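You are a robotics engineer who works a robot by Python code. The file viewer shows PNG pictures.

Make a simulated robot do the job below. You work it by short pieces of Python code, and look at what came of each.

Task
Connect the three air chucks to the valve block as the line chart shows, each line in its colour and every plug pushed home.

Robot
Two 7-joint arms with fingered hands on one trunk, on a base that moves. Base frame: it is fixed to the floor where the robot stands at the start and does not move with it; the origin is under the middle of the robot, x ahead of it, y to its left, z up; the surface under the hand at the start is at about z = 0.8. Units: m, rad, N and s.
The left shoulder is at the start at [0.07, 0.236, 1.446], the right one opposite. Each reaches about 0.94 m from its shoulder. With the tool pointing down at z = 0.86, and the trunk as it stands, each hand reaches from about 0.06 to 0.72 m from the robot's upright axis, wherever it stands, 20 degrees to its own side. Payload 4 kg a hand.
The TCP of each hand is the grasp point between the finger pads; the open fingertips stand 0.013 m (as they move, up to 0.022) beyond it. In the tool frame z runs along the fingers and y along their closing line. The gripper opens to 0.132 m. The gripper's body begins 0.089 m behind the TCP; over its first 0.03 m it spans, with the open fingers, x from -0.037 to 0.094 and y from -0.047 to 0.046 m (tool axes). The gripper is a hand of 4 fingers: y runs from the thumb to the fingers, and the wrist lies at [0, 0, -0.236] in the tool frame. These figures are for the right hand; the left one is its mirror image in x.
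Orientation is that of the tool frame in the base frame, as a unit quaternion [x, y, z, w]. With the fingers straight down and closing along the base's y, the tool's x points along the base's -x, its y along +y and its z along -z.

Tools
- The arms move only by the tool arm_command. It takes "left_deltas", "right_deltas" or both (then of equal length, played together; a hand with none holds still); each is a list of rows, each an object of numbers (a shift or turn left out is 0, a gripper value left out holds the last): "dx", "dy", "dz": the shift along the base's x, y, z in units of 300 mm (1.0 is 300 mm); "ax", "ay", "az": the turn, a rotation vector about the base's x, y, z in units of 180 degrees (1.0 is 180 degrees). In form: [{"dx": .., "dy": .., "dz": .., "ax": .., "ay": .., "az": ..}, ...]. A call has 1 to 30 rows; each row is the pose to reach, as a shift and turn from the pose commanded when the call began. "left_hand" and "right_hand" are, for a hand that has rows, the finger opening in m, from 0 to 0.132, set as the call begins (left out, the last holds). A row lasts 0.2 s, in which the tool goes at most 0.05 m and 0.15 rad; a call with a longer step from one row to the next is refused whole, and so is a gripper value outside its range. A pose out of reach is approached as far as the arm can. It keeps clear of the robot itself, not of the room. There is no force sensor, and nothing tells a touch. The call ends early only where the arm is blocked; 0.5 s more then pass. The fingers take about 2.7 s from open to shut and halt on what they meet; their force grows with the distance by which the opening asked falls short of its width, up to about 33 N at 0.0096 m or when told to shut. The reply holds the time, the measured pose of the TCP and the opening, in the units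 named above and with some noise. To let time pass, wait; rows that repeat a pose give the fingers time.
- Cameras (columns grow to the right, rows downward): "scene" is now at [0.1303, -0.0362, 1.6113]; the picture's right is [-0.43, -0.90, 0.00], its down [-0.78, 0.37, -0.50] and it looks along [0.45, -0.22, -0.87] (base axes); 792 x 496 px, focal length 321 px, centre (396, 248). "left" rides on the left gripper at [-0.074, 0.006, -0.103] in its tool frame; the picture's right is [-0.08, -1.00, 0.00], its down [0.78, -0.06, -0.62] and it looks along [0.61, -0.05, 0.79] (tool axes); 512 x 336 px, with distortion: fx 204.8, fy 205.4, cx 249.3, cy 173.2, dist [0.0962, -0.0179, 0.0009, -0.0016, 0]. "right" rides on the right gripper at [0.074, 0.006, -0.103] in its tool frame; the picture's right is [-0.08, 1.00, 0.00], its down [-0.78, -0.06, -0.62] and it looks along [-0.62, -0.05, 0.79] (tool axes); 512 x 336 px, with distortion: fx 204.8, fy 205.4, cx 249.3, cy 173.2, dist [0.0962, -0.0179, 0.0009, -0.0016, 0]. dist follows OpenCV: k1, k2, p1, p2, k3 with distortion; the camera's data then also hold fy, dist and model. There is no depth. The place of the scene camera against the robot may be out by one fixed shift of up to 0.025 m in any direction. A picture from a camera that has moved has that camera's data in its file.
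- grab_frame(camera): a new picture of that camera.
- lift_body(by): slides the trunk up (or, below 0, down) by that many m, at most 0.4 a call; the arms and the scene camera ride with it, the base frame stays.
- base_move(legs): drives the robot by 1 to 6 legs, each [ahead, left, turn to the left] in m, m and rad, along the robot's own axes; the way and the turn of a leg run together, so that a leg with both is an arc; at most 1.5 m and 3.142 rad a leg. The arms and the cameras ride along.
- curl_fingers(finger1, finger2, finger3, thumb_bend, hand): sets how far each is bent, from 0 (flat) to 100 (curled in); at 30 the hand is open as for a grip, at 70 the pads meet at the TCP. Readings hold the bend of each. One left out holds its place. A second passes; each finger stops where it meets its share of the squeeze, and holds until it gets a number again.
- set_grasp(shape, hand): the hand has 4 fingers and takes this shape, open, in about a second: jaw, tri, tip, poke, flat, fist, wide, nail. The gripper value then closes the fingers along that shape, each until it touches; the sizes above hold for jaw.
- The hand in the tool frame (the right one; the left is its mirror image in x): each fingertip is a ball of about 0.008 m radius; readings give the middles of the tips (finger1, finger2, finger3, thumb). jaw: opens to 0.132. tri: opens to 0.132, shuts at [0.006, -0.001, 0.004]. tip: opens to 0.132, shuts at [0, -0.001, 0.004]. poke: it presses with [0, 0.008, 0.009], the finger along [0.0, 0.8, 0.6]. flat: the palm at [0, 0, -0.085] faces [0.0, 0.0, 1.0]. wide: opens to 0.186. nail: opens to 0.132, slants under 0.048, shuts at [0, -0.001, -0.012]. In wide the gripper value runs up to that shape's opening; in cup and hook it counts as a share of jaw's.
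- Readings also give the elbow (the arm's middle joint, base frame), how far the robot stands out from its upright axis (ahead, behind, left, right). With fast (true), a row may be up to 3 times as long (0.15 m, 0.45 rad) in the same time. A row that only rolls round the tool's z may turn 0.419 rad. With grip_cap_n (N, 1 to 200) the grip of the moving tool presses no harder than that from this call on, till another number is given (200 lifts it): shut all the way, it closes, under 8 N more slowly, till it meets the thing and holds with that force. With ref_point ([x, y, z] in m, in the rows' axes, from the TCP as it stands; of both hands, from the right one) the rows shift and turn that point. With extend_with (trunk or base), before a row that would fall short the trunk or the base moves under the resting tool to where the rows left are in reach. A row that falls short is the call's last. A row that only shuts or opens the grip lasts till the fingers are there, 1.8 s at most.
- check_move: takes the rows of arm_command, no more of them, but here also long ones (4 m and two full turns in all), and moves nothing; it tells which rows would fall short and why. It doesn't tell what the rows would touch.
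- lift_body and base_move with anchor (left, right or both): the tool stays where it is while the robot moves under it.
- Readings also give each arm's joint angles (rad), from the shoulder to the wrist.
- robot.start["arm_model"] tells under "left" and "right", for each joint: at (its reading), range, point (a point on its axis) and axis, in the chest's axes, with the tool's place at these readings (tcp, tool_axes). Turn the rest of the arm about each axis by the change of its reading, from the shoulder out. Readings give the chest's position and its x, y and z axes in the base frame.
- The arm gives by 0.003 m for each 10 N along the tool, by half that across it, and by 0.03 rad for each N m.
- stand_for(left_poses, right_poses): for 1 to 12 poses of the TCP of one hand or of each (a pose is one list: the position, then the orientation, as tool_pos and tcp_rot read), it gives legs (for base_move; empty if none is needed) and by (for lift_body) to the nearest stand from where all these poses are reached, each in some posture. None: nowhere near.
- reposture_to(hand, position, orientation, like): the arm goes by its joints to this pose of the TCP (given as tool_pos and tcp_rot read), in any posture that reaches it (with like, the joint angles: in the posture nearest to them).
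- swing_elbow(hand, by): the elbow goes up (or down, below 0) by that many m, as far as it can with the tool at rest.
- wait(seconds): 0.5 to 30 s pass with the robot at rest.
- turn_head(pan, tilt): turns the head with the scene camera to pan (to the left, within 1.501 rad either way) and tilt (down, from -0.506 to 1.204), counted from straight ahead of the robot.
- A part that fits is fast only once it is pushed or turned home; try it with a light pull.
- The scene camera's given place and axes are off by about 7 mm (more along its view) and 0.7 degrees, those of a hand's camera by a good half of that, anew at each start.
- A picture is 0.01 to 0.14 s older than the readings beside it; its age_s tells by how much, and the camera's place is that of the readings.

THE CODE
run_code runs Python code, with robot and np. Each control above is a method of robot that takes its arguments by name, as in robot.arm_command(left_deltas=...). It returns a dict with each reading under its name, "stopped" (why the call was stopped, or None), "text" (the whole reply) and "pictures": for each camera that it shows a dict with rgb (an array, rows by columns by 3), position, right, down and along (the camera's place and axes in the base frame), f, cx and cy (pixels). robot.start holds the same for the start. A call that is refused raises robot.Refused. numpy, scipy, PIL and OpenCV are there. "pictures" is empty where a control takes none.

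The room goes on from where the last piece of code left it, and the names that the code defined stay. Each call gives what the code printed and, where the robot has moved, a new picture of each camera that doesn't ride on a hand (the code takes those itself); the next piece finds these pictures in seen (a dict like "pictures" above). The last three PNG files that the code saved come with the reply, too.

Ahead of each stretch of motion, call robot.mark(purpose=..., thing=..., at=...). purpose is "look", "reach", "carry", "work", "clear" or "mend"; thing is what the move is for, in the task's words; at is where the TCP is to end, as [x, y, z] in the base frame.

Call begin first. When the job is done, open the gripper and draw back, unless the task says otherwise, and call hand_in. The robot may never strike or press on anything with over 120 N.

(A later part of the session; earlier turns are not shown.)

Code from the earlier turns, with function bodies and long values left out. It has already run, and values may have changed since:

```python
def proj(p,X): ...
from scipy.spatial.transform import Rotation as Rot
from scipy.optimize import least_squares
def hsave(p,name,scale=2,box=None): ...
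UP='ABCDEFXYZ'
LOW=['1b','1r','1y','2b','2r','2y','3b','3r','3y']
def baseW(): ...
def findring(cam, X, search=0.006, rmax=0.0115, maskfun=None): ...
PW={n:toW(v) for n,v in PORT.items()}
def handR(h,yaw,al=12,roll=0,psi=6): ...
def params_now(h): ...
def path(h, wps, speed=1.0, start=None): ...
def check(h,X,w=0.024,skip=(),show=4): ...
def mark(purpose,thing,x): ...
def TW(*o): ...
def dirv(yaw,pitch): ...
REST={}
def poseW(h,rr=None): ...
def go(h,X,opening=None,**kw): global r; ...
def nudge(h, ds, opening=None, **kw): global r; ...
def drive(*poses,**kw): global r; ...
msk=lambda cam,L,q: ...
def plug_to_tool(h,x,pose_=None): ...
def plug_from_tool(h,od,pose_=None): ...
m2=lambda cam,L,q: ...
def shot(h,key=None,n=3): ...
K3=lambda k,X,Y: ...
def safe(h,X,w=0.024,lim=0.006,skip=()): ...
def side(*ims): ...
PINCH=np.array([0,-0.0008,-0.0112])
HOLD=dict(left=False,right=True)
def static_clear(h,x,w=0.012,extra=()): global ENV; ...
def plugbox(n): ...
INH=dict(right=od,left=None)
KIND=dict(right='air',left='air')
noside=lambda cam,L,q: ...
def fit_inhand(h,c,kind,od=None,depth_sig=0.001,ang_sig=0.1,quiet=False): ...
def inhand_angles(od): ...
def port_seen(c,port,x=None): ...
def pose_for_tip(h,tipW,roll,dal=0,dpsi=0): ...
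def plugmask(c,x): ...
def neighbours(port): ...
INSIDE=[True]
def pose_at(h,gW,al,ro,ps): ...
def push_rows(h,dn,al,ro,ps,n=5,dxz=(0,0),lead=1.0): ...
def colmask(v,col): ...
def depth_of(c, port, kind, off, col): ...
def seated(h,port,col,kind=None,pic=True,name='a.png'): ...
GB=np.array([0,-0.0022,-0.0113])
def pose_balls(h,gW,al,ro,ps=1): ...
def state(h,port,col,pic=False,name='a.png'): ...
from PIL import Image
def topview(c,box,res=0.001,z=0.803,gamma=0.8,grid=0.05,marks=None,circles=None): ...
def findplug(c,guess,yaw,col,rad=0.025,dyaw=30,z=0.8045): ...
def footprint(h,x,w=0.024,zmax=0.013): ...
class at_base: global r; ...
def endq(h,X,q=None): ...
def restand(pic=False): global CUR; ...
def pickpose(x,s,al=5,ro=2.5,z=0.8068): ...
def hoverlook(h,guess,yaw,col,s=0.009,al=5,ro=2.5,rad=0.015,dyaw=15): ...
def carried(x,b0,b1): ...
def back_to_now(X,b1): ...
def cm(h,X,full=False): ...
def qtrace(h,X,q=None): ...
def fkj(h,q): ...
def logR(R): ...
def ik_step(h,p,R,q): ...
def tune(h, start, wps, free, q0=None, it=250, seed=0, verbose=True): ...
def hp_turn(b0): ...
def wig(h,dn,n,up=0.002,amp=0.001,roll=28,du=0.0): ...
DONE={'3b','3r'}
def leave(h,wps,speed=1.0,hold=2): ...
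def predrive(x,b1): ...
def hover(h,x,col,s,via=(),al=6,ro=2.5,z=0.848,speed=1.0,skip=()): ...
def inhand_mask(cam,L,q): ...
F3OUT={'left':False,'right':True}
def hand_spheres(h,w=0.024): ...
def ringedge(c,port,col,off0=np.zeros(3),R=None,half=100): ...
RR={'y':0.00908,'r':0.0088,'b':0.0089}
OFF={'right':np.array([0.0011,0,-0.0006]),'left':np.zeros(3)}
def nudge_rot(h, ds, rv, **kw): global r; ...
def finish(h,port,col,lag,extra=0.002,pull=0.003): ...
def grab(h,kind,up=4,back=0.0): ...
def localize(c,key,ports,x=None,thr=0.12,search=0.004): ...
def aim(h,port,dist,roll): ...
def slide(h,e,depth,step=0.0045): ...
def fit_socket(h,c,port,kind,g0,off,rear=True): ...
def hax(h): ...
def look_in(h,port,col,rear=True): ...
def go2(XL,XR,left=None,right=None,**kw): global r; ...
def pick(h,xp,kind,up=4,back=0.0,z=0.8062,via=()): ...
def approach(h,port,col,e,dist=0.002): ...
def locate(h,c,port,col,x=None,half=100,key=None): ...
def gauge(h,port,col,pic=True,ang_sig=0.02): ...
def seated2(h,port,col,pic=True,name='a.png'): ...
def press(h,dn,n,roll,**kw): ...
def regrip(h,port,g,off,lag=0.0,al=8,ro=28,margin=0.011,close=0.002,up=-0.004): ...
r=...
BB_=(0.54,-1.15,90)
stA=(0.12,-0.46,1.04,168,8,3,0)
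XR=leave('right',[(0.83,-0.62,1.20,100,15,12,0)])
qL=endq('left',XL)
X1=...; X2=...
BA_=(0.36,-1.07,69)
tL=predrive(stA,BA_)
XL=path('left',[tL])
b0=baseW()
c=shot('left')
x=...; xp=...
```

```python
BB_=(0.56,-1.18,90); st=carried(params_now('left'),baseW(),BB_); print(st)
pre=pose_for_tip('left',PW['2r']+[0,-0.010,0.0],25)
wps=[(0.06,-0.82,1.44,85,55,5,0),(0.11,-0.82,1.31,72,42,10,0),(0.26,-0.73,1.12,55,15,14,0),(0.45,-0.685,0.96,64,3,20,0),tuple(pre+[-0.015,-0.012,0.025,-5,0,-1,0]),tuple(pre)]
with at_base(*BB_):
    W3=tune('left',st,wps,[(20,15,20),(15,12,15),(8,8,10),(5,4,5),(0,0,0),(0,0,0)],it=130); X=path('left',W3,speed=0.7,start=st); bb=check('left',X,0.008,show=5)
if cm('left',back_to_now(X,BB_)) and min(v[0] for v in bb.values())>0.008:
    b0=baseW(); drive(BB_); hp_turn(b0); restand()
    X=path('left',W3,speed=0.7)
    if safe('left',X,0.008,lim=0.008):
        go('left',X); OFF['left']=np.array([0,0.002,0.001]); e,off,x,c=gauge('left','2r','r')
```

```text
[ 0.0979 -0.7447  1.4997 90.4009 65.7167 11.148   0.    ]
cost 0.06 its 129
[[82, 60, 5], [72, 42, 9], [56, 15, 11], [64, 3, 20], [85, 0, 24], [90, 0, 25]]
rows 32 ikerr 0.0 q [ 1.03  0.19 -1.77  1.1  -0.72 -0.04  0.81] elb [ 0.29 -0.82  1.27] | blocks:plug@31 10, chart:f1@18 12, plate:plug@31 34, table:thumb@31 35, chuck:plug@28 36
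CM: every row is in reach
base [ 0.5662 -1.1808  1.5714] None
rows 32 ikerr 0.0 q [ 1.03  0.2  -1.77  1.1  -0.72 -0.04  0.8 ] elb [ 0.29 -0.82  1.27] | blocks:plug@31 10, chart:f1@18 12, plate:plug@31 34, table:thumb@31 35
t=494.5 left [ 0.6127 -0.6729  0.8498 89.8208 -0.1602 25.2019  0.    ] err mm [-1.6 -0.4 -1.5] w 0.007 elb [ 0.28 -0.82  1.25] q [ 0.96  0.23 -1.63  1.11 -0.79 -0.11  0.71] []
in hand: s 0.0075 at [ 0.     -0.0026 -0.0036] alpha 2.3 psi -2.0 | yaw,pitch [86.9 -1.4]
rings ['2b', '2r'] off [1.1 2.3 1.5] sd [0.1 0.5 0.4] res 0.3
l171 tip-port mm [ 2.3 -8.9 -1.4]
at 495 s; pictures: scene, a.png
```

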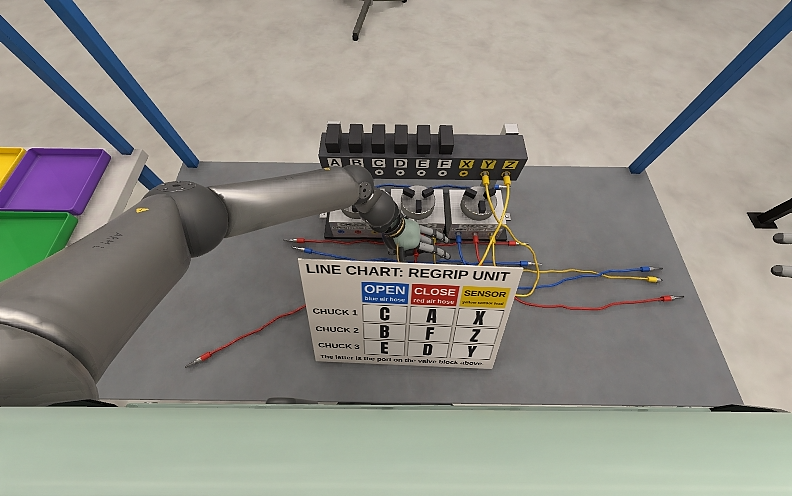

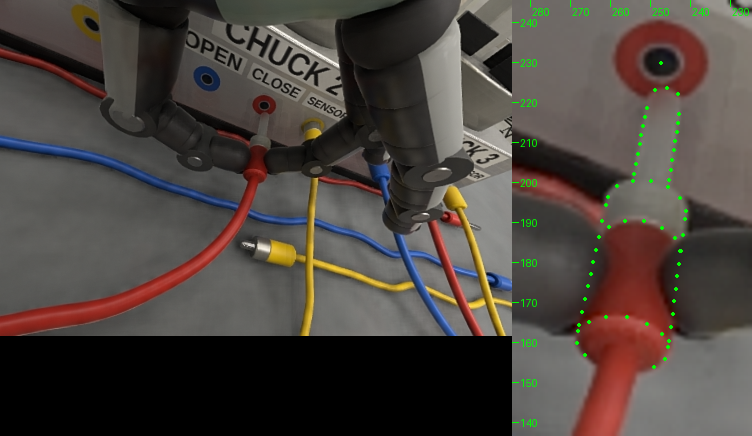

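```python
def approach(h,port,col,e,x,dist=0.002,k=0.8):
    d=dirv(*x[3:5]); rv=np.cross(d,[0,1,0])*k; Lp=x[7]-abs(INH[h][0][0]); sh=np.array([-e[0],-dist-e[1],-e[2]])-(Rot.from_rotvec(rv).apply(d)-d)*Lp
    nudge_rot(h,[sh*0.4,sh*0.8,sh],rv); return gauge(h,port,col)
mark('work','red air hose',PW['2r']+[0,-0.036,0])
e,off,x,c=approach('left','2r','r',e,x)
if np.hypot(e[0],e[2])<0.0016 and -0.005<e[1]<0:
    lag=slide('left',e,0.015,0.004); g,off,c=seated2('left','2r','r',name='b.png'); print(lag)
```

```text
t=496.8 [ 0.6123 -0.6675  0.8512 91.8915  0.98   24.9005  0.    ] asked [-0.1  6.8  0.4] moved [-0.5  5.6  1.5] None
in hand: s 0.0077 at [ 0.     -0.0026 -0.0035] alpha 2.7 psi -1.8 | yaw,pitch [89.5 -0.8]
rings ['2b', '2r'] off [0.6 4.  1. ] sd [0.1 0.6 0.4] res 1.4
l172 tip-port mm [-1.  -1.7  0.1]
t=498.6 left [ 0.6147 -0.6499  0.8507 91.9743  0.9364 24.8327  0.    ] asked [ 1.  16.7 -0.1] moved [ 2.4 17.6 -0.5] w 0.0064 None []
rings ['1y', '2b', '2r'] off [-0.2  1.5  0.6] sd [0.1 0.2 0.1] res 0.9
l173 2r gap mm 18.4 q 0.77 | G [ -0.1 -38.2   0.4] balls [ -2.8 -38.4   7.2]
-0.0008872408932648762
at 499 s; pictures: scene, a.png, b.png
```

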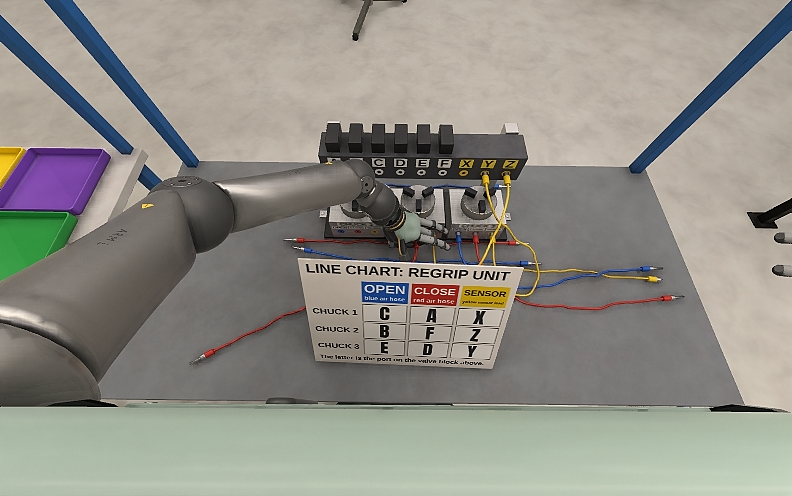

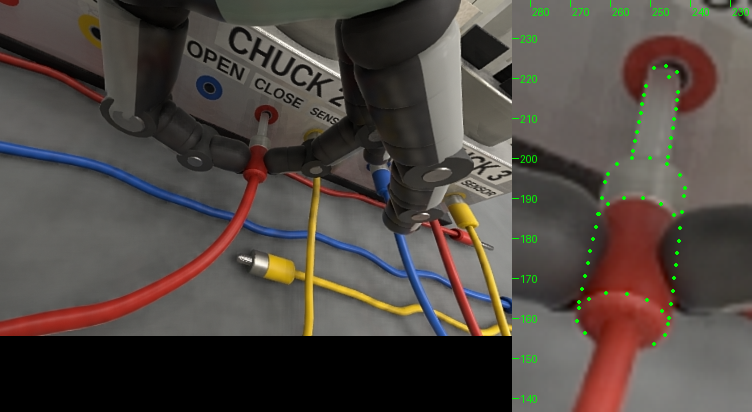

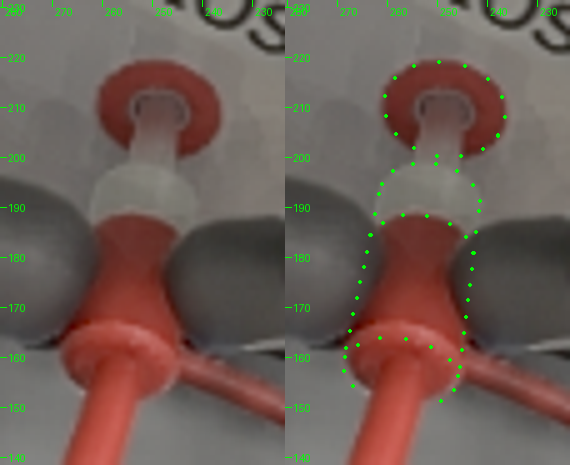

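```python
def balls(h,port):
    p,R=poseW(h); return p+R@GB+OFF[h]-PW[port]
def shove(h,port,col,roll,zt=-0.0025,extra=0.0085):
    B=balls(h,port); dn=-0.0365-B[1]+extra; n=max(6,int(dn/0.003)+1)
    lag=press(h,dn,n,roll,up=float(np.clip(zt-B[2],-0.002,0.003))+0.0012,amp=0.0008,du=float(np.clip(-B[0],-0.002,0.002)))
    g,off,c=seated2(h,port,col); print('lag',round(lag*1000,1),r[h+'_fingertips']); return g,lag
regrip('left','2r',0.018,off,lag=0,ro=28,margin=0.0115,up=-0.0035); g2,off,c=seated2('left','2r','r',name='b.png')
B=balls('left','2r')
if abs(g2-0.018)<0.005 and abs(B[0])<0.003 and -0.006<B[2]<0.001: g,lag=shove('left','2r','r',28)
```

```text
t=501.2 left [ 0.615  -0.6705  0.84   89.6706  8.1563 28.0795  1.    ] err mm [-1.1 -0.4  0.3] w 0.0204 elb [ 0.25 -0.84  1.24] q [ 0.9   0.3  -1.66  1.23 -0.58 -0.23  0.67] []
t=503.2 left [ 0.6167 -0.6706  0.8401 89.324   8.469  28.026   1.    ] asked [1.4 0.  0.6] moved [ 1.7 -0.1  0.1] w 0.0012 None []
[[-0.0232, 0.0892, -0.0018], [0.0001, 0.0076, -0.0121], [0.0234, 0.0901, -0.0033], [0.0001, -0.0104, -0.0128]]
rings ['2b', '2r'] off [-0.1  2.4  1.7] sd [0.1 0.8 0.4] res 0.9
l174 2r gap mm 21.0 q 0.59 | G [  2.4 -57.1  -9. ] balls [ -0.7 -58.2  -2.4]
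t=505.8 left [ 0.6187 -0.6474  0.8407 89.3014  8.2055 28.      1.    ] asked [ 0.7 30.2  1.1] moved [ 2.1 23.2  0.6] w 0.0012 None []
rings ['2b', '2r'] off [-0.6  2.1  1. ] sd [0.1 0.6 0.4] res 1.1
l175 2r gap mm 0.8 q 0.69 | G [  3.9 -34.3  -9.1] balls [  0.8 -35.4  -2.5]
lag 7.0 [[-0.0225, 0.0781, 0.0038], [0.0001, 0.0076, -0.0121], [0.0237, 0.077, 0.0038], [0.0001, -0.0104, -0.0128]]
at 506 s; pictures: scene, b.png, a.png
```

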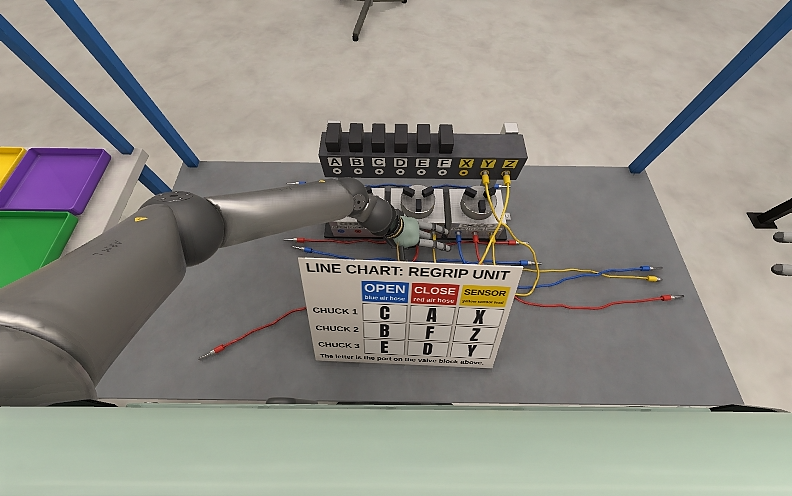

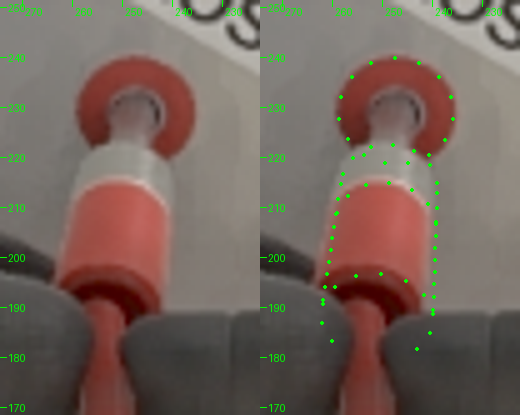

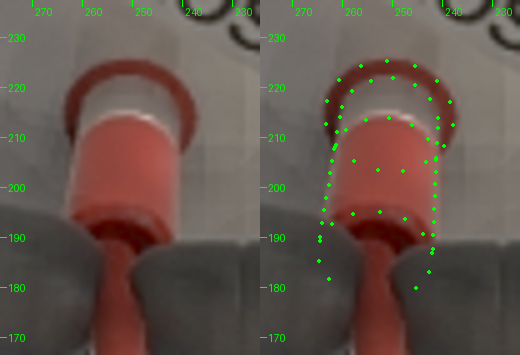

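```python
g,off,c=finish('left','2r','r',lag,extra=0.003,pull=0.002)
if g<0.0018:
    DONE.add('2r'); INSIDE[0]=False; HOLD['left']=False; INH['left']=None
    X=leave('left',[(0.53,-0.675,0.94,92,8,20,0),(0.40,-0.685,0.97,120,5,10,0),(0.315,-0.685,0.93,160,3,4,0),(0.322,-0.678,0.875,172,3,3,0)])
    mark('reach','blue air hose',np.array([0.315,-0.70,0.81]))
    if cm('left',X) and safe('left',X,lim=0.002):
        go('left',X,opening=0.024)
        c=shot('left','l_b2'); xb=findplug(c,np.array([0.325,-0.654]),167,'b',0.015,15); xr=findplug(c,np.array([0.30,-0.619]),180,'r',0.012,10)
        topview(c,(0.2,0.45,-0.8,-0.52),0.0005,marks=[xb[:2],xr[:2]]).save('b.png')
```

```text
t=506.8 left [ 0.6186 -0.647   0.8404 89.2645  8.1401 27.9816  1.    ] asked [0. 3. 0.] moved [-0.1  0.4 -0.3] w 0.0013 None []
t=507.9 left [ 0.6176 -0.6499  0.8417 89.713   8.2931 28.4366  1.    ] asked [  0. -12.  -1.] moved [-1.  -2.9  1.3] w 0.0008 None []
rings ['1y', '2b', '2r'] off [0.3 3.3 1. ] sd [0.1 0.2 0.1] res 1.6
l176 2r gap mm 1.4 q 0.69 | G [  3.7 -35.6  -8.2] balls [  0.6 -36.6  -1.6]
CM: every row is in reach
rows 18 ikerr 0.0001 q [ 0.97  0.67 -1.52  1.43 -1.13 -0.47  2.08] elb [ 0.14 -0.87  1.29] | chart:cam@8 7, blocks:f3@0 9, table:thumb@0 19, chuck:f3@0 23
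t=512.7 left [  0.3231  -0.6782   0.8756 171.8884   2.975    2.5414   0.    ] err mm [ 1.1 -0.2  0.6] w 0.0231 elb [ 0.14 -0.87  1.29] q [ 0.98  0.67 -1.53  1.44 -1.14 -0.47  2.09] []
plug [ 0.3267 -0.6555  0.8044] yaw 168.9 | coarse [ 0.325  -0.6555] 167 score 13.3 sd [0.37 0.2 ]
plug [ 0.3019 -0.6221  0.8044] yaw 178.6 | coarse [ 0.3015 -0.622 ] 180 score 12.8 sd [0.42 0.29]
at 513 s; pictures: scene, a.png, b.png
```

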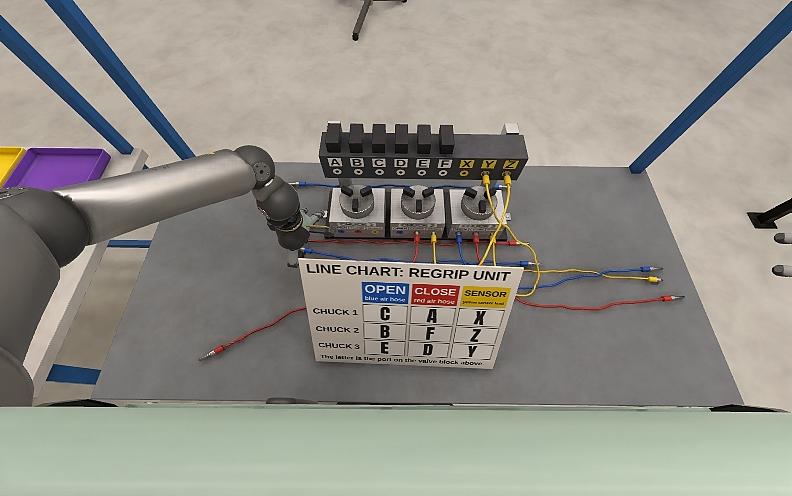

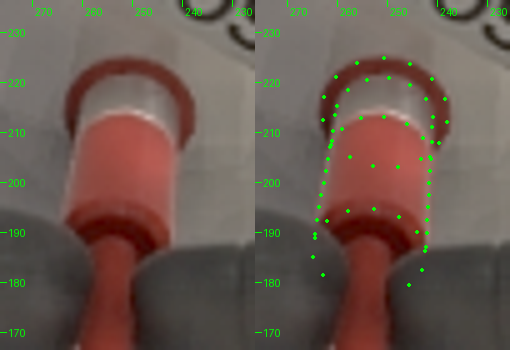

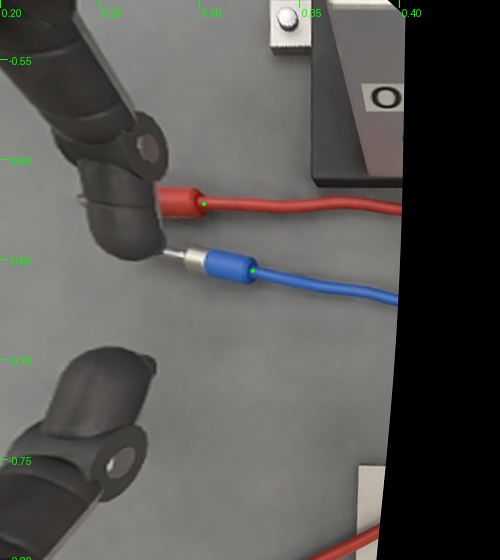

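```python
nudge('left',[[0,0,-0.004],[0,0,-0.008],[0,0,-0.012]],opening=0.05); print(r['left_fingertips'])
F2=np.array(r['left_fingertips'][1])
def pose_f2(h,W_,yaw,al=2,ro=1):
    R=handR(h,yaw,al,ro,0); return np.r_[np.array(W_)-R@F2+R@PINCH,yaw,al,ro,0]
w0=pose_f2('left',(0.319,-0.6365,0.822),174); w1=pose_f2('left',(0.319,-0.6365,0.8085),174); w2=pose_f2('left',(0.317,-0.678,0.8085),178)
X=np.vstack([path('left',[w0,w1],0.5),path('left',[w2],0.3,start=w1)]); print(np.round(X[:,:3],3)); safe('left',X,0.05,skip=('table',))
```

```text
t=513.6 left [  0.3215  -0.6759   0.8629 171.759    2.9736   2.5319   0.    ] asked [  0.   0. -12.] moved [ -1.5   2.3 -12.7] w 0.0498 None []
[[-0.0229, 0.1015, -0.012], [-0.0001, 0.0332, -0.0104], [0.0233, 0.1027, -0.0135], [0.0002, -0.0351, -0.0123]]
[[ 0.319 -0.674  0.852]
 [ 0.316 -0.671  0.832]
 [ 0.315 -0.67   0.816]
 [ 0.315 -0.67   0.809]
 [ 0.315 -0.677  0.809]
 [ 0.316 -0.688  0.809]
 [ 0.316 -0.699  0.809]
 [ 0.316 -0.708  0.809]
 [ 0.316 -0.712  0.809]]
rows 9 ikerr 0.0001 q [ 0.86  0.64 -1.55  1.31 -1.   -0.46  2.08] elb [ 0.15 -0.88  1.26] | plate:f1@3 3, blocks:f1@0 21, chartbase:thumb@8 45, chart:wrist@8 54
HELD BACK
at 514 s; pictures: scene
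```

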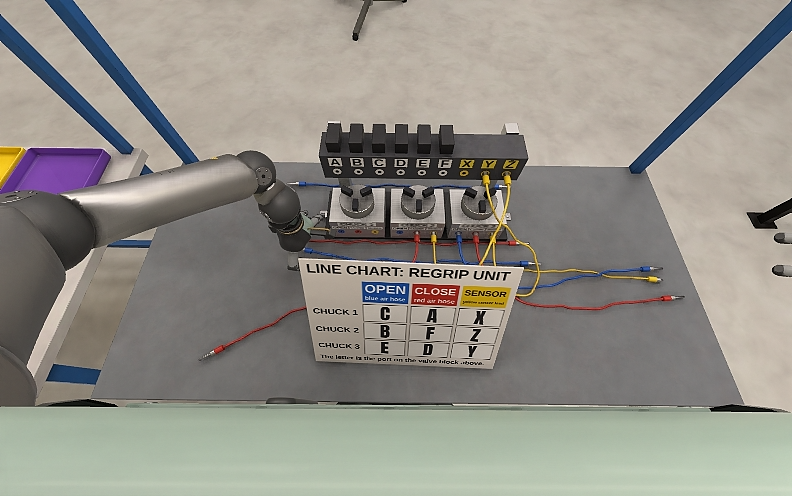

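```python
nudge('left',[[0,0,0.003],[0,0,0.005],[0,0,0.005]],opening=0.072); print(r['left_fingertips'],r['left_bend'])
c=shot('left'); hsave(c,'a.png',2)
```

```text
t=514.7 left [  0.3219  -0.6766   0.8682 171.8976   2.9301   2.5858   0.    ] asked [0. 0. 5.] moved [ 0.4 -0.7  5.2] w 0.0755 None []
[[-0.0229, 0.1015, -0.012], [-0.0002, 0.0434, 0.0051], [0.0233, 0.1027, -0.0135], [0.0001, -0.0442, 0.004]] [2.0, 48.0, 1.0, 47.0]
at 515 s; pictures: scene, a.png
```

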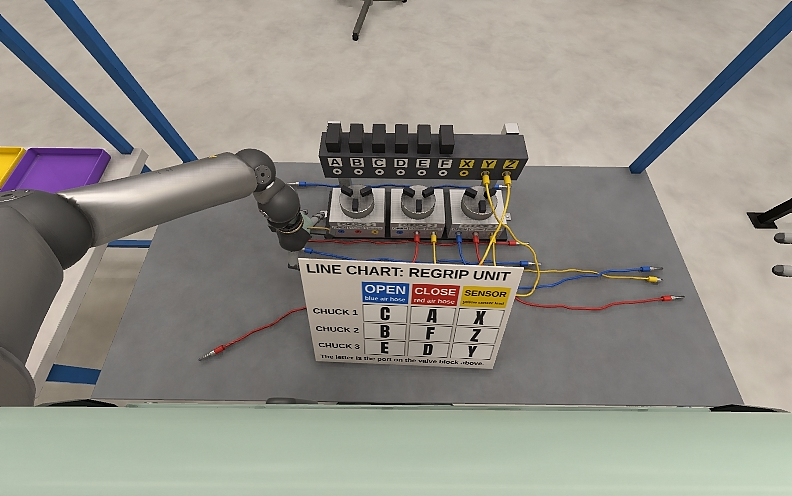

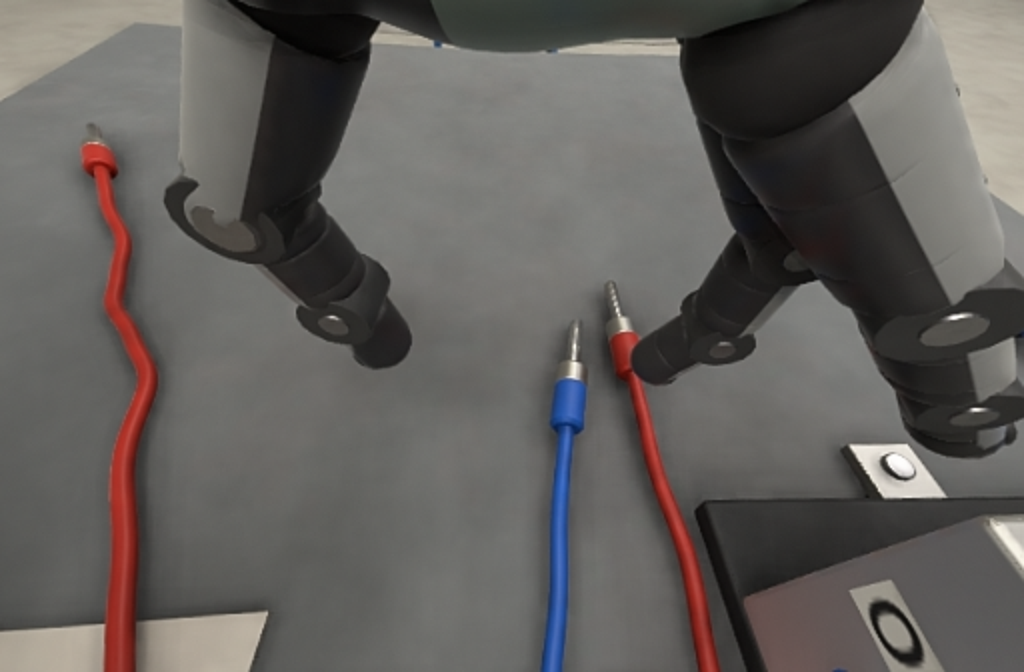

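```python
F2=np.array([0,0.0434,0.0051])
w0=pose_f2('left',(0.319,-0.6365,0.824),174,2,0); w1=pose_f2('left',(0.319,-0.6365,0.8085),174,2,0); w2=pose_f2('left',(0.317,-0.678,0.8085),177,2,0)
X=np.vstack([path('left',[w0,w1],0.5),path('left',[w2],0.3,start=w1)])
up1=w2+[0,0.008,0.02,0,0,0,0]; up2=np.array([0.314,-0.70,0.858,179,3,2.5,0]); X=np.vstack([X,[up1,up2]])
if safe('left',X,0.072,skip=('table',),lim=0.005):
    go('left',X); nudge('left',[[0,0.004,-0.003],[0,0.008,-0.006],[0,0.008,-0.008],[0,0.008,-0.008],[0,0.008,-0.008]],opening=0.024); print(r['left_fingertips'])
    x,xp=hoverlook('left',(0.324,-0.69),182,'b',0.0115,3,3,rad=0.025,dyaw=25)
```

```text
rows 11 ikerr 0.0002 q [ 0.92  0.69 -1.51  1.44 -1.11 -0.5   2.19] elb [ 0.13 -0.88  1.28] | plate:f1@3 12, blocks:f1@0 21, chart:wrist@8 46, chartbase:thumb@8 48
t=518.1 left [  0.3147  -0.7006   0.8577 179.3142   3.2781   2.53     0.    ] err mm [ 0.7 -0.6 -0.3] w 0.0724 elb [ 0.13 -0.88  1.28] q [ 0.91  0.7  -1.51  1.46 -1.11 -0.52  2.2 ] []
t=519.6 left [  0.3152  -0.6936   0.8482 179.2136   3.2287   2.5322   0.    ] asked [ 0.  8. -8.] moved [ 0.4  7.  -9.5] w 0.0267 None []
[[-0.0237, 0.1002, -0.0106], [-0.0001, 0.019, -0.0119], [0.0231, 0.1018, -0.0108], [-0.0007, -0.0245, -0.0122]]
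plug [ 0.3257 -0.6899  0.8042] yaw 185.8 | coarse [ 0.3245 -0.691 ] 182 score 13.3 sd [0.4  0.16]
pick [  0.3143  -0.6911   0.8068 185.7992   3.       3.       0.    ] now [  0.3152  -0.6936   0.8482 179.2136   3.2287   2.5322   0.    ]
at 520 s; pictures: scene, a.png
```

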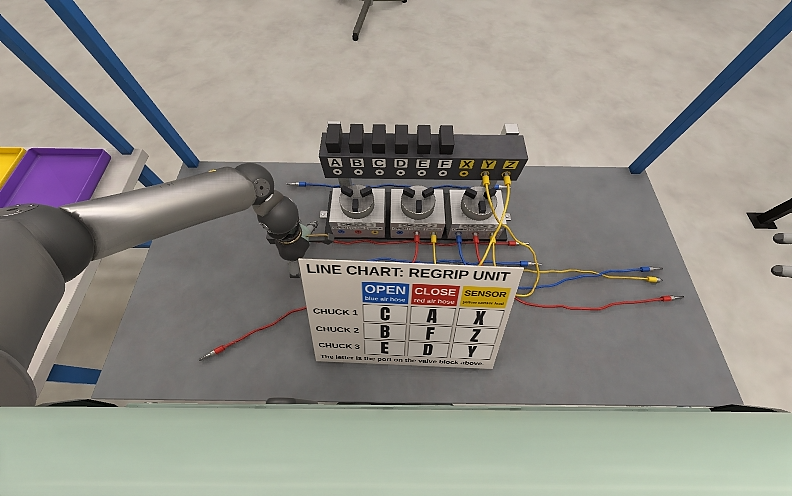

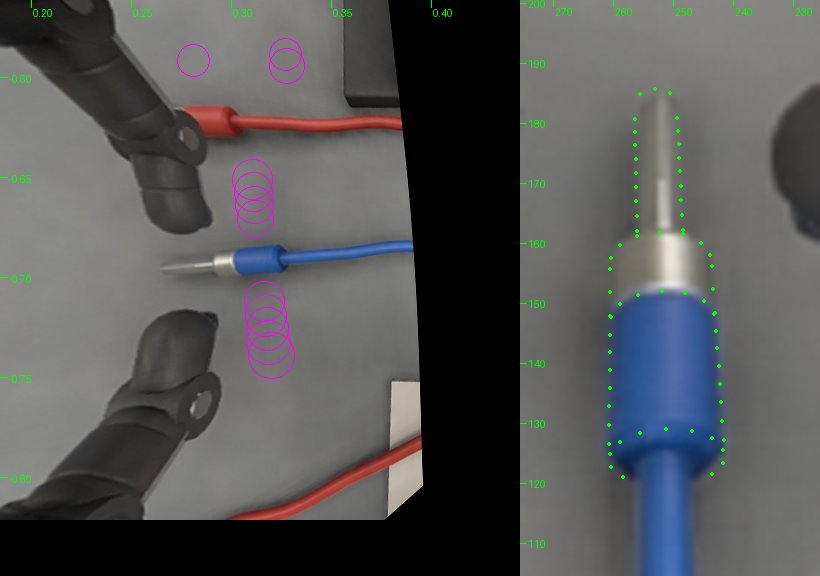

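```python
if pick('left',xp,'air') and 0.004<abs(INH['left'][0][0])<0.012:
    mark('carry','blue air hose',PW['2b']+[0,-0.065,0]); xs=params_now('left')
    wps=[(0.14,-0.695,0.88,180,4,3,0),(0.0,-0.69,1.06,155,18,5,0),(0.0,-0.69,1.32,110,42,8,0),(0.04,-0.70,1.49,88,56,6,0)]
    W2=tune('left',xs,wps,[(5,3,3),(15,12,12),(20,15,15),(15,8,12)],it=100); X=path('left',W2,speed=0.75)
    if cm('left',X) and safe('left',X,0.008,lim=0.015): go('left',X,opening=0.0,grip_cap_n=15)
```

```text
CM: every row is in reach
rows 3 ikerr 0.0001 q [ 0.85  0.6  -1.52  1.24 -0.99 -0.49  2.17] elb [ 0.16 -0.88  1.25] | plate:f1@2 24, blocks:f1@0 36, chart:wrist@0 59, chuck:cam@2 70
t=520.6 left [  0.3134  -0.69     0.8078 185.4578   3.1131   2.9165   0.    ] err mm [-0.9  1.1  1.6] w 0.0249 elb [ 0.15 -0.88  1.25] q [ 0.85  0.62 -1.5   1.26 -1.   -0.5   2.16] []
t=522.5 left [  0.3123  -0.6906   0.8083 185.5462   3.0012   3.3972   0.    ] asked [0 0 0] moved [-1.1 -0.6  0.4] w 0.0093 None []
t=523.7 left [  0.3139  -0.6909   0.8391 185.5659   3.091    3.1578   0.    ] asked [ 0.  0. 32.] moved [ 1.6 -0.3 30.8] w 0.0093 None []
in hand: s 0.0075 at [ 0.     -0.0026 -0.0038] alpha 1.2 psi -3.2 | yaw,pitch [-177.5    2. ]
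[[-0.0228, 0.0894, -0.0017], [-0.0002, 0.0111, -0.0115], [0.0231, 0.0863, 0.0002], [0.0001, -0.0159, -0.013]] [15.0, 73.0, 18.0, 56.0]
cost 0.05 its 99
[[180, 4, 3], [154, 18, 7], [105, 41, 8], [90, 58, 6]]
CM: every row is in reach
rows 28 ikerr 0.0002 q [ 1.67  1.81 -0.91  2.04 -1.26  0.11  0.4 ] elb [-0.02 -1.17  1.47] | table:plug@0 28, plate:f1@0 50, blocks:f1@0 61, chart:wrist@0 69
t=529.7 left [ 0.0376 -0.6995  1.4898 89.9781 57.6412  6.1641  0.    ] err mm [-2.4  0.5 -0.2] w 0.0074 elb [-0.02 -1.16  1.46] q [ 1.66  1.8  -0.89  2.03 -1.27  0.12  0.39] []
at 532 s; pictures: scene, a.png
```

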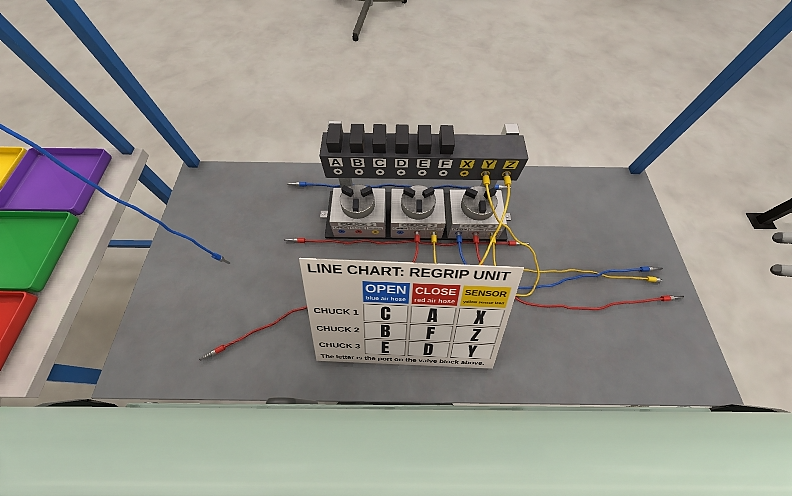

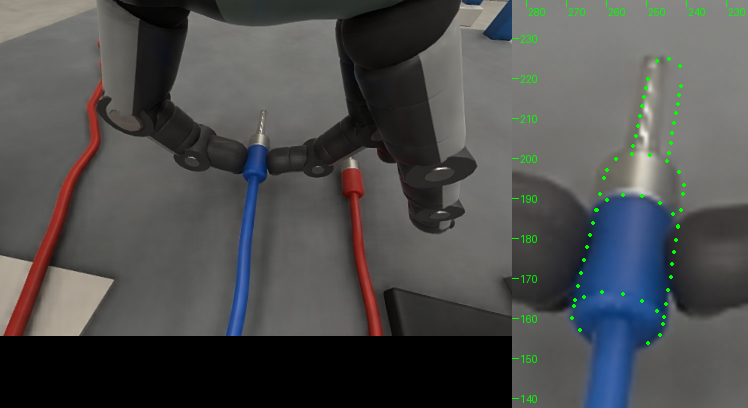

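```python
def lay_left(port,col,touch,roll,dist=0.010,mid=None):
    xs=params_now('left'); pre=pose_for_tip('left',PW[port]+[0,-dist-0.002,0.0],roll); u=PW[port][0]; tu,tn=touch
    wps=[(tu,tn,1.42,88,54,5,0),(tu+0.05,tn+0.005,1.29,74,40,10,0),(u-0.35,0.5*(tn-0.66) if mid is None else mid,1.10,58,15,14,0),(u-0.16,-0.68,0.95,66,3,20,0),tuple(pre+[-0.015,-0.012,0.025,-5,0,-1,0]),tuple(pre)]
    W3=tune('left',xs,wps,[(15,12,15),(12,10,15),(8,8,10),(5,4,5),(0,0,0),(0,0,0)],it=100); X=path('left',W3,speed=0.7)
    if not(cm('left',X) and safe('left',X,0.008,lim=0.008)): return None
    global r
    go('left',X)
    if col=='y': r=robot.curl_fingers(finger3=0,hand='left'); REST.clear(); F3OUT['left']=True; print(r['left_fingertips'])
    OFF['left']=np.array([0,0.002,0.001]); return gauge('left',port,col)
e,off,x,c=lay_left('2b','b',(0.02,-0.735),25)
```

```text
cost 0.05 its 99
[[88, 54, 5], [75, 40, 10], [58, 15, 14], [66, 3, 20], [85, 0, 24], [90, 0, 25]]
CM: every row is in reach
rows 31 ikerr 0.0 q [ 0.92  0.32 -1.55  1.16 -0.83 -0.13  0.63] elb [ 0.25 -0.84  1.25] | blocks:plug@30 12, table:thumb@30 35, chuck:plug@25 35, plate:plug@30 35
t=544.4 left [ 0.5669 -0.6741  0.8513 89.8091  0.2467 25.3052  0.    ] err mm [-1.4 -0.2 -0. ] w 0.0073 elb [ 0.24 -0.84  1.24] q [ 0.91  0.35 -1.53  1.2  -0.84 -0.15  0.62] []
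in hand: s 0.0084 at [ 0.     -0.0024 -0.0035] alpha 2.5 psi -2.3 | yaw,pitch [86.8 -1. ]
rings ['2b'] off [0.1 1.9 1.8] sd [0.5 1.7 1.2] res 0.1
l177 tip-port mm [  1.7 -11.3   0.8]
at 545 s; pictures: scene, a.png
```

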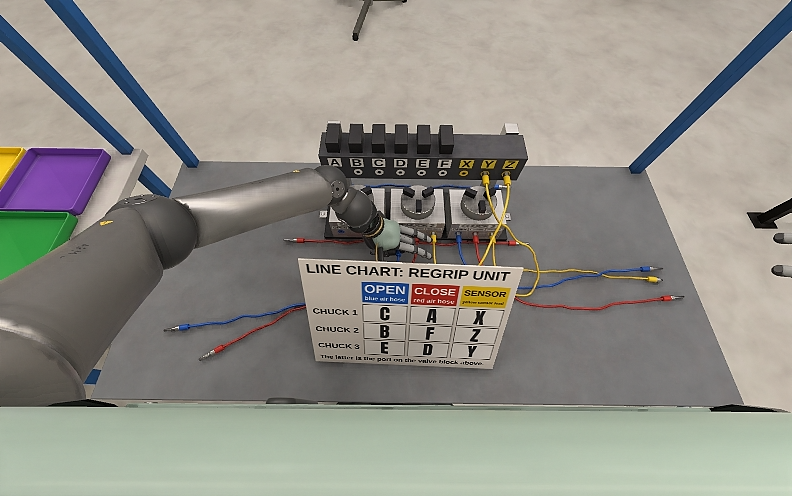

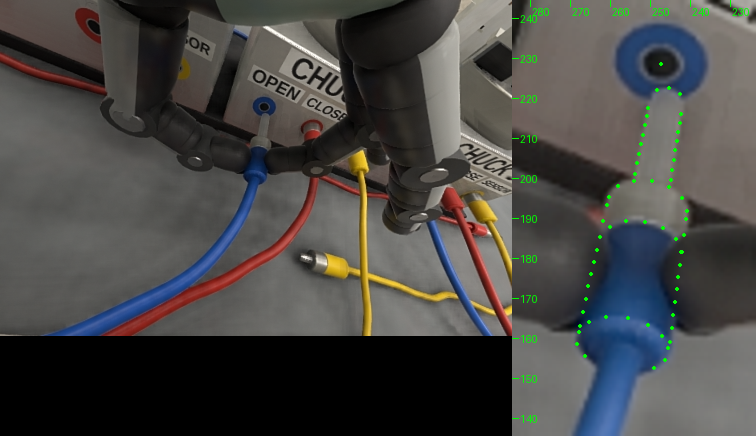

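```python
OFFM={'left':np.array([0.0002,0.0026,0.0011]),'right':np.array([0.0008,0.0,-0.0002])}
def locate(h,c,port,col,x=None,half=100,key=None):
    obs={}; mf=plugmask(c,x) if x is not None else None; o0=OFF[h]
    for n in (LOW if port in LOW else list(UP)):
        uv0=proj(c,PW[n])[0]
        if n in DONE or abs(PW[n][0]-PW[port][0])>0.21 or not(14<uv0[0]<498 and 14<uv0[1]<322) or (n==port and INSIDE[0]): continue
        uv,d,q=findring(c,PW[n]-o0,0.004,maskfun=mf)
        if q<0.12 and np.abs(d).max()<5.5: obs[n]=(uv,0.15 if n!=port else 0.2)
    if port not in obs and port in LOW:
        o2,_,q=ringedge(c,port,col,o0,R=RR[col],half=half)
        if q<0.3: obs[port]=(proj(c,PW[port]-o2)[0],0.3)
    if not obs: print('no rings'); return o0
    Xs=np.array([PW[n] for n in obs]); uv=np.array([v[0] for v in obs.values()]); sg=np.array([v[1] for v in obs.values()])[:,None]
    s=least_squares(lambda t:np.r_[((proj(c,Xs-t/1000)-uv)/sg).ravel(),(t-OFFM[h]*1000)/np.array([1.5,1.2,1.2])],o0*1000,loss='soft_l1',f_scale=2)
    sd=np.sqrt(np.diag(np.linalg.inv(s.jac.T@s.jac))); print('rings',list(obs),'off',np.round(s.x,1),'sd',np.round(sd,1),'res',np.round(np.abs(s.fun[:-3]).max(),1)); OFF[h]=s.x/1000
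    if len(obs)>1: OFFM[h]=0.7*OFFM[h]+0.3*OFF[h]
    return s.x/1000
def enter(h,port,col,e,x):
    e,off,x,c=approach(h,port,col,e,x)
    if not(np.hypot(e[0],e[2])<0.0017 and -0.005<e[1]<0.0005): print('OFF LINE'); return None,None,e,x
    s0=abs(INH[h][0][0]); lag=slide(h,e,0.0095 if col=='y' else 0.015,0.003 if col=='y' else 0.004); g,off,c=seated2(h,port,col,name='b.png'); print('lag',round(lag*1000,1),'s0',round(s0*1000,1)); return g,lag,e,x
mark('work','blue air hose',PW['2b']+[0,-0.036,0])
e=e+[0.0002,0.0005,-0.0004]; g,lag,e,x=enter('left','2b','b',e,x)
```

```text
t=545.6 [ 0.5673 -0.665   0.8511 92.0876  0.9577 25.1664  0.    ] asked [ 0.3  8.7 -1.2] moved [ 0.4  9.2 -0.2] None
in hand: s 0.0084 at [ 0.     -0.0024 -0.0035] alpha 2.5 psi -2.1 | yaw,pitch [89.5 -0.5]
rings ['2b'] off [1.  2.4 0.9] sd [0.3 1.  0.7] res 0.0
l178 tip-port mm [ 0.7 -1.5  0.3]
t=547.2 left [ 0.5669 -0.6502  0.8498 92.008   0.9794 25.0573  0.    ] asked [-0.7 16.5 -0.3] moved [-0.4 14.7 -1.2] w 0.0068 None []
rings ['1r', '2b'] off [1.  3.  0.2] sd [0.2 0.2 0.2] res 0.5
l179 2b gap mm 19.2 q 0.79 | G [ -0.6 -37.1  -0.9] balls [ -3.4 -37.3   5.8]
lag 1.8 s0 8.4
at 547 s; pictures: scene, a.png, b.png
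```

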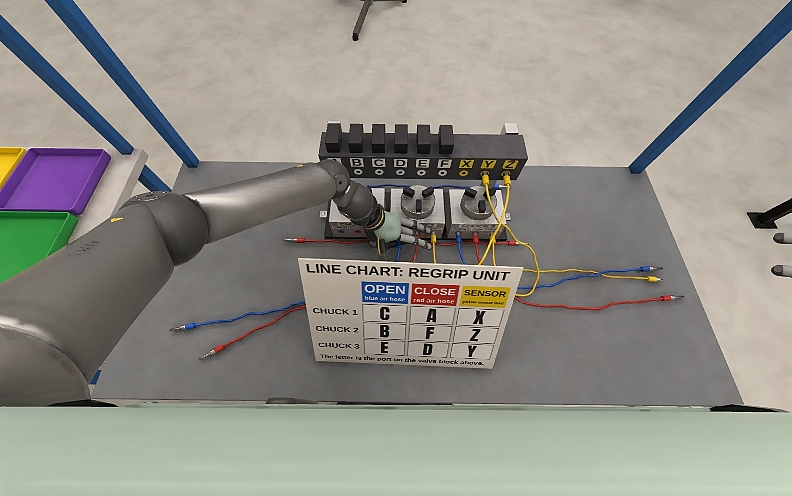

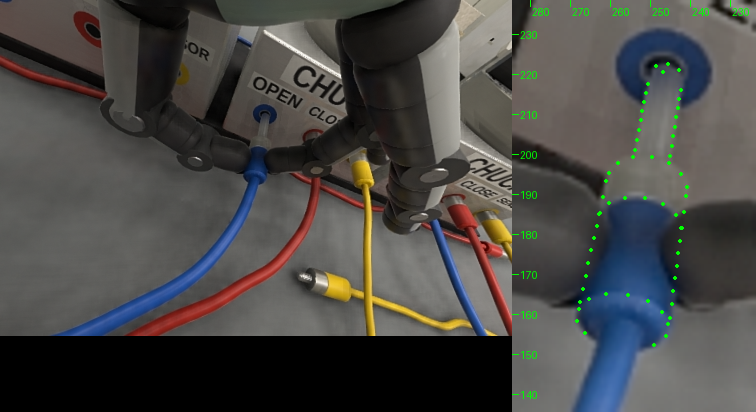

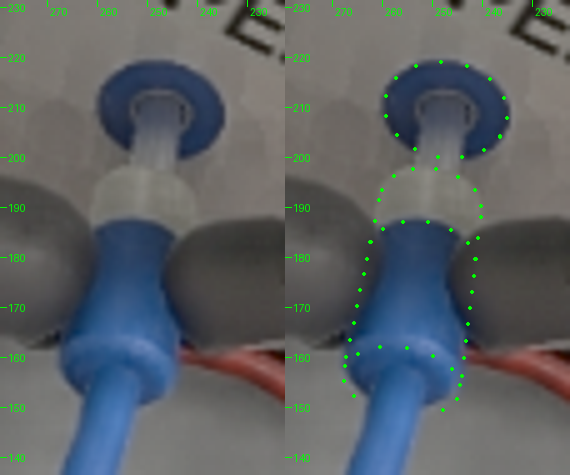

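```python
def drive_home(h,port,col,g,lag,ro=28,up=-0.0035):
    regrip(h,port,g,OFF[h],lag=lag-0.001,ro=ro,margin=0.0115,up=up); g2,off,c=seated2(h,port,col,name='c.png'); B=balls(h,port)
    if not(abs(g2-g)<0.0055 and abs(B[0])<0.0035 and -0.0075<B[2]<0.001): print('CHECK GRIP'); return False
    g,lag=shove(h,port,col,ro); Image.open('a.png').save('b.png')
    if g>0.002: print('NOT HOME',lag); LAG[0]=lag; return False
    g,off,c=finish(h,port,col,lag,extra=float(np.clip(0.010-lag,0.0015,0.004)),pull=0.002)
    side(*[Image.open(n) for n in('c.png','b.png','a.png')]).save('a.png'); import os; os.remove('b.png'); os.remove('c.png')
    if g<0.002: DONE.add(port); INSIDE[0]=False; HOLD[h]=False; INH[h]=None; return True
    return False
LAG=[0]; drive_home('left','2b','b',0.0183,lag)
```

```text
t=549.7 left [ 0.568  -0.6687  0.8407 89.7288  8.2994 27.8928  1.    ] err mm [-0.6  3.1  1.2] w 0.0201 elb [ 0.22 -0.86  1.23] q [ 0.85  0.41 -1.56  1.29 -0.62 -0.23  0.57] []
t=551.6 left [ 0.5692 -0.6689  0.8405 89.6185  8.354  27.9984  1.    ] asked [1.4 0.  0.6] moved [ 1.2 -0.2 -0.2] w 0.0015 None []
[[-0.0232, 0.0917, -0.0035], [0.0002, 0.0068, -0.0124], [0.0229, 0.0919, -0.0026], [0.0002, -0.011, -0.0127]]
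rings ['2b'] off [1.6 2.3 0.4] sd [0.3 1.1 0.6] res 0.1
l180 2b gap mm 19.2 q 0.65 | G [  2.6 -55.5  -9.9] balls [ -0.4 -56.6  -3.4]
t=554.0 left [ 0.5701 -0.6477  0.8416 89.4339  8.0599 28.0082  1.    ] asked [ 0.4 28.6  2.1] moved [ 0.9 21.2  1.1] w 0.0015 None []
rings ['1r', '2b'] off [ 1.5  2.1 -0.5] sd [0.2 0.2 0.1] res 0.2
l181 2b gap mm 0.2 q 0.67 | G [  3.4 -34.6  -9.7] balls [  0.3 -35.6  -3.1]
lag 7.4 [[-0.0224, 0.0777, 0.0029], [0.0002, 0.0068, -0.0124], [0.0228, 0.0777, 0.0038], [0.0, -0.0104, -0.014]]
t=554.7 left [ 0.5702 -0.6473  0.8414 89.4318  8.0153 27.9681  1.    ] asked [0.  2.6 0. ] moved [ 0.1  0.5 -0.2] w 0.0015 None []
t=555.8 left [ 0.5713 -0.6491  0.8425 89.6675  8.2935 27.8889  1.    ] asked [  0. -12.  -1.] moved [ 1.1 -1.9  1. ] w 0.0001 None []
rings ['1r', '2b'] off [ 0.1  1.8 -0. ] sd [0.2 0.3 0.2] res 0.5
l182 2b gap mm 1.0 q 0.66 | G [  3.1 -36.2  -8.4] balls [  0.  -37.3  -1.8]
at 556 s; pictures: scene, a.png
```

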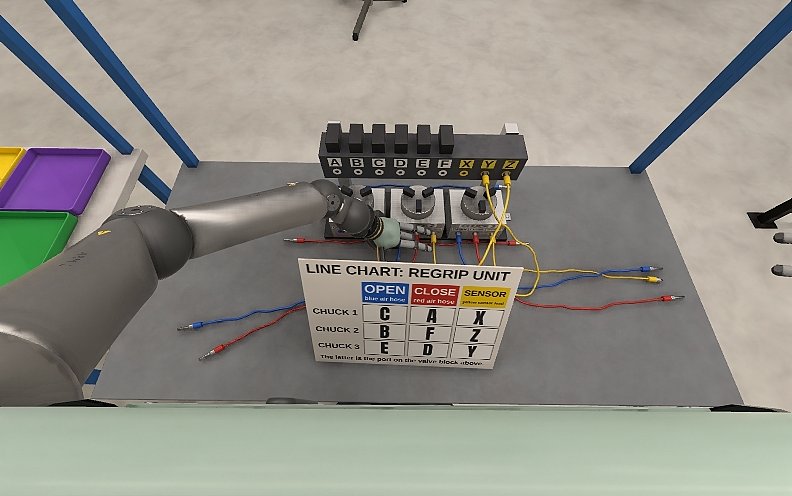

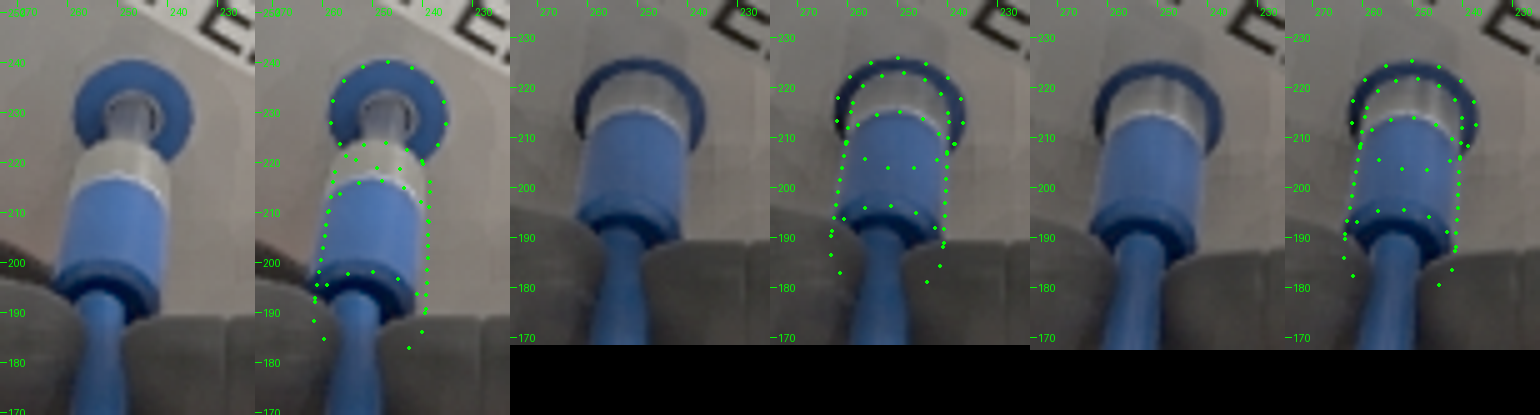

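```python
BC_=(1.01,-1.13,60); stC=(1.20,-0.70,1.14,8,8,3,0); tL=predrive(stC,BC_); print(tL)
XL=leave('left',[(0.515,-0.67,0.95,85,8,20,0),(0.49,-0.69,1.07,62,8,10,0),tL]); check('left',XL); qL=endq('left',XL)
with at_base(*BC_,q={'left':qL}):
    print('right at',np.round(params_now('right'),2))
    X1=path('left',[(1.25,-0.722,0.88,0,4,2.5,0),(1.255,-0.724,0.807,-2,4,2.5,0)],start=stC); check('left',X1,skip=('table',))
    r['left_joint angles']=endq('left',X1)
    wps=[(1.40,-0.725,0.86,0,15,3,0),(1.52,-0.72,1.02,5,40,5,0),(1.50,-0.72,1.35,20,60,5,0),(1.32,-0.68,1.62,45,75,5,0),(1.02,-0.60,1.78,60,85,5,0)]
    WY=tune('left',X1[-1],wps,[(5,8,5),(12,12,15),(20,15,20),(20,12,20),(20,5,20)],it=150); X2=path('left',WY,start=X1[-1]); check('left',X2[2:],0.008); qtrace('left',X2)
print('after drive',np.round(carried(X2[-1],np.r_[BC_[:2],np.radians(BC_[2])],BB_),3))
cm('left',np.vstack([XL,back_to_now(np.vstack([X1,X2]),BC_)]))
cs=shot('scene'); topview(cs,(0.9,1.4,-0.9,-0.55),0.0006).save('a.png')
```

```text
[ 0.5154 -0.7097  1.14   38.0338  8.      3.      0.    ]
rows 13 ikerr 0.0001 q [ 1.53  0.48 -1.56  1.93 -1.43 -0.06  0.54] elb [ 0.2  -0.78  1.44] | blocks:f3@0 8, chart:cam@5 13, table:thumb@0 20, chuck:f3@0 22
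right at [ 1.7  -1.17  1.2  47.95 14.95 11.9   0.  ]
rows 9 ikerr 0.0 q [ 1.05  0.04 -1.94  1.01 -0.91 -0.19 -0.11] elb [ 1.   -0.7   1.27] | sign:forearm@0 195, bar:forearm@6 233, chart:forearm@8 260, postR:forearm@5 263
cost 0.12 its 149
[[-1, 19, 4], [5, 44, 6], [12, 61, 6], [47, 76, 5], [42, 86, 24]]
rows 30 ikerr 0.0001 q [ 2.57  1.18 -1.23  2.04 -1.28  0.02  1.2 ] elb [ 0.61 -0.73  1.59] | table:f1@0 19, sign:forearm@14 222, bar:forearm@7 278, upR:thumb@21 285
emax 0.0001 qmin [ 1.05 -0.15 -1.93  0.75 -1.4  -0.77 -0.17] qmax [ 2.57  1.18 -1.16  2.13 -0.51  0.02  1.63]
after drive [ 0.304 -0.716  1.78  71.533 85.761 23.958  0.   ]
CM: every row is in reach
at 556 s; pictures: scene, a.png
```

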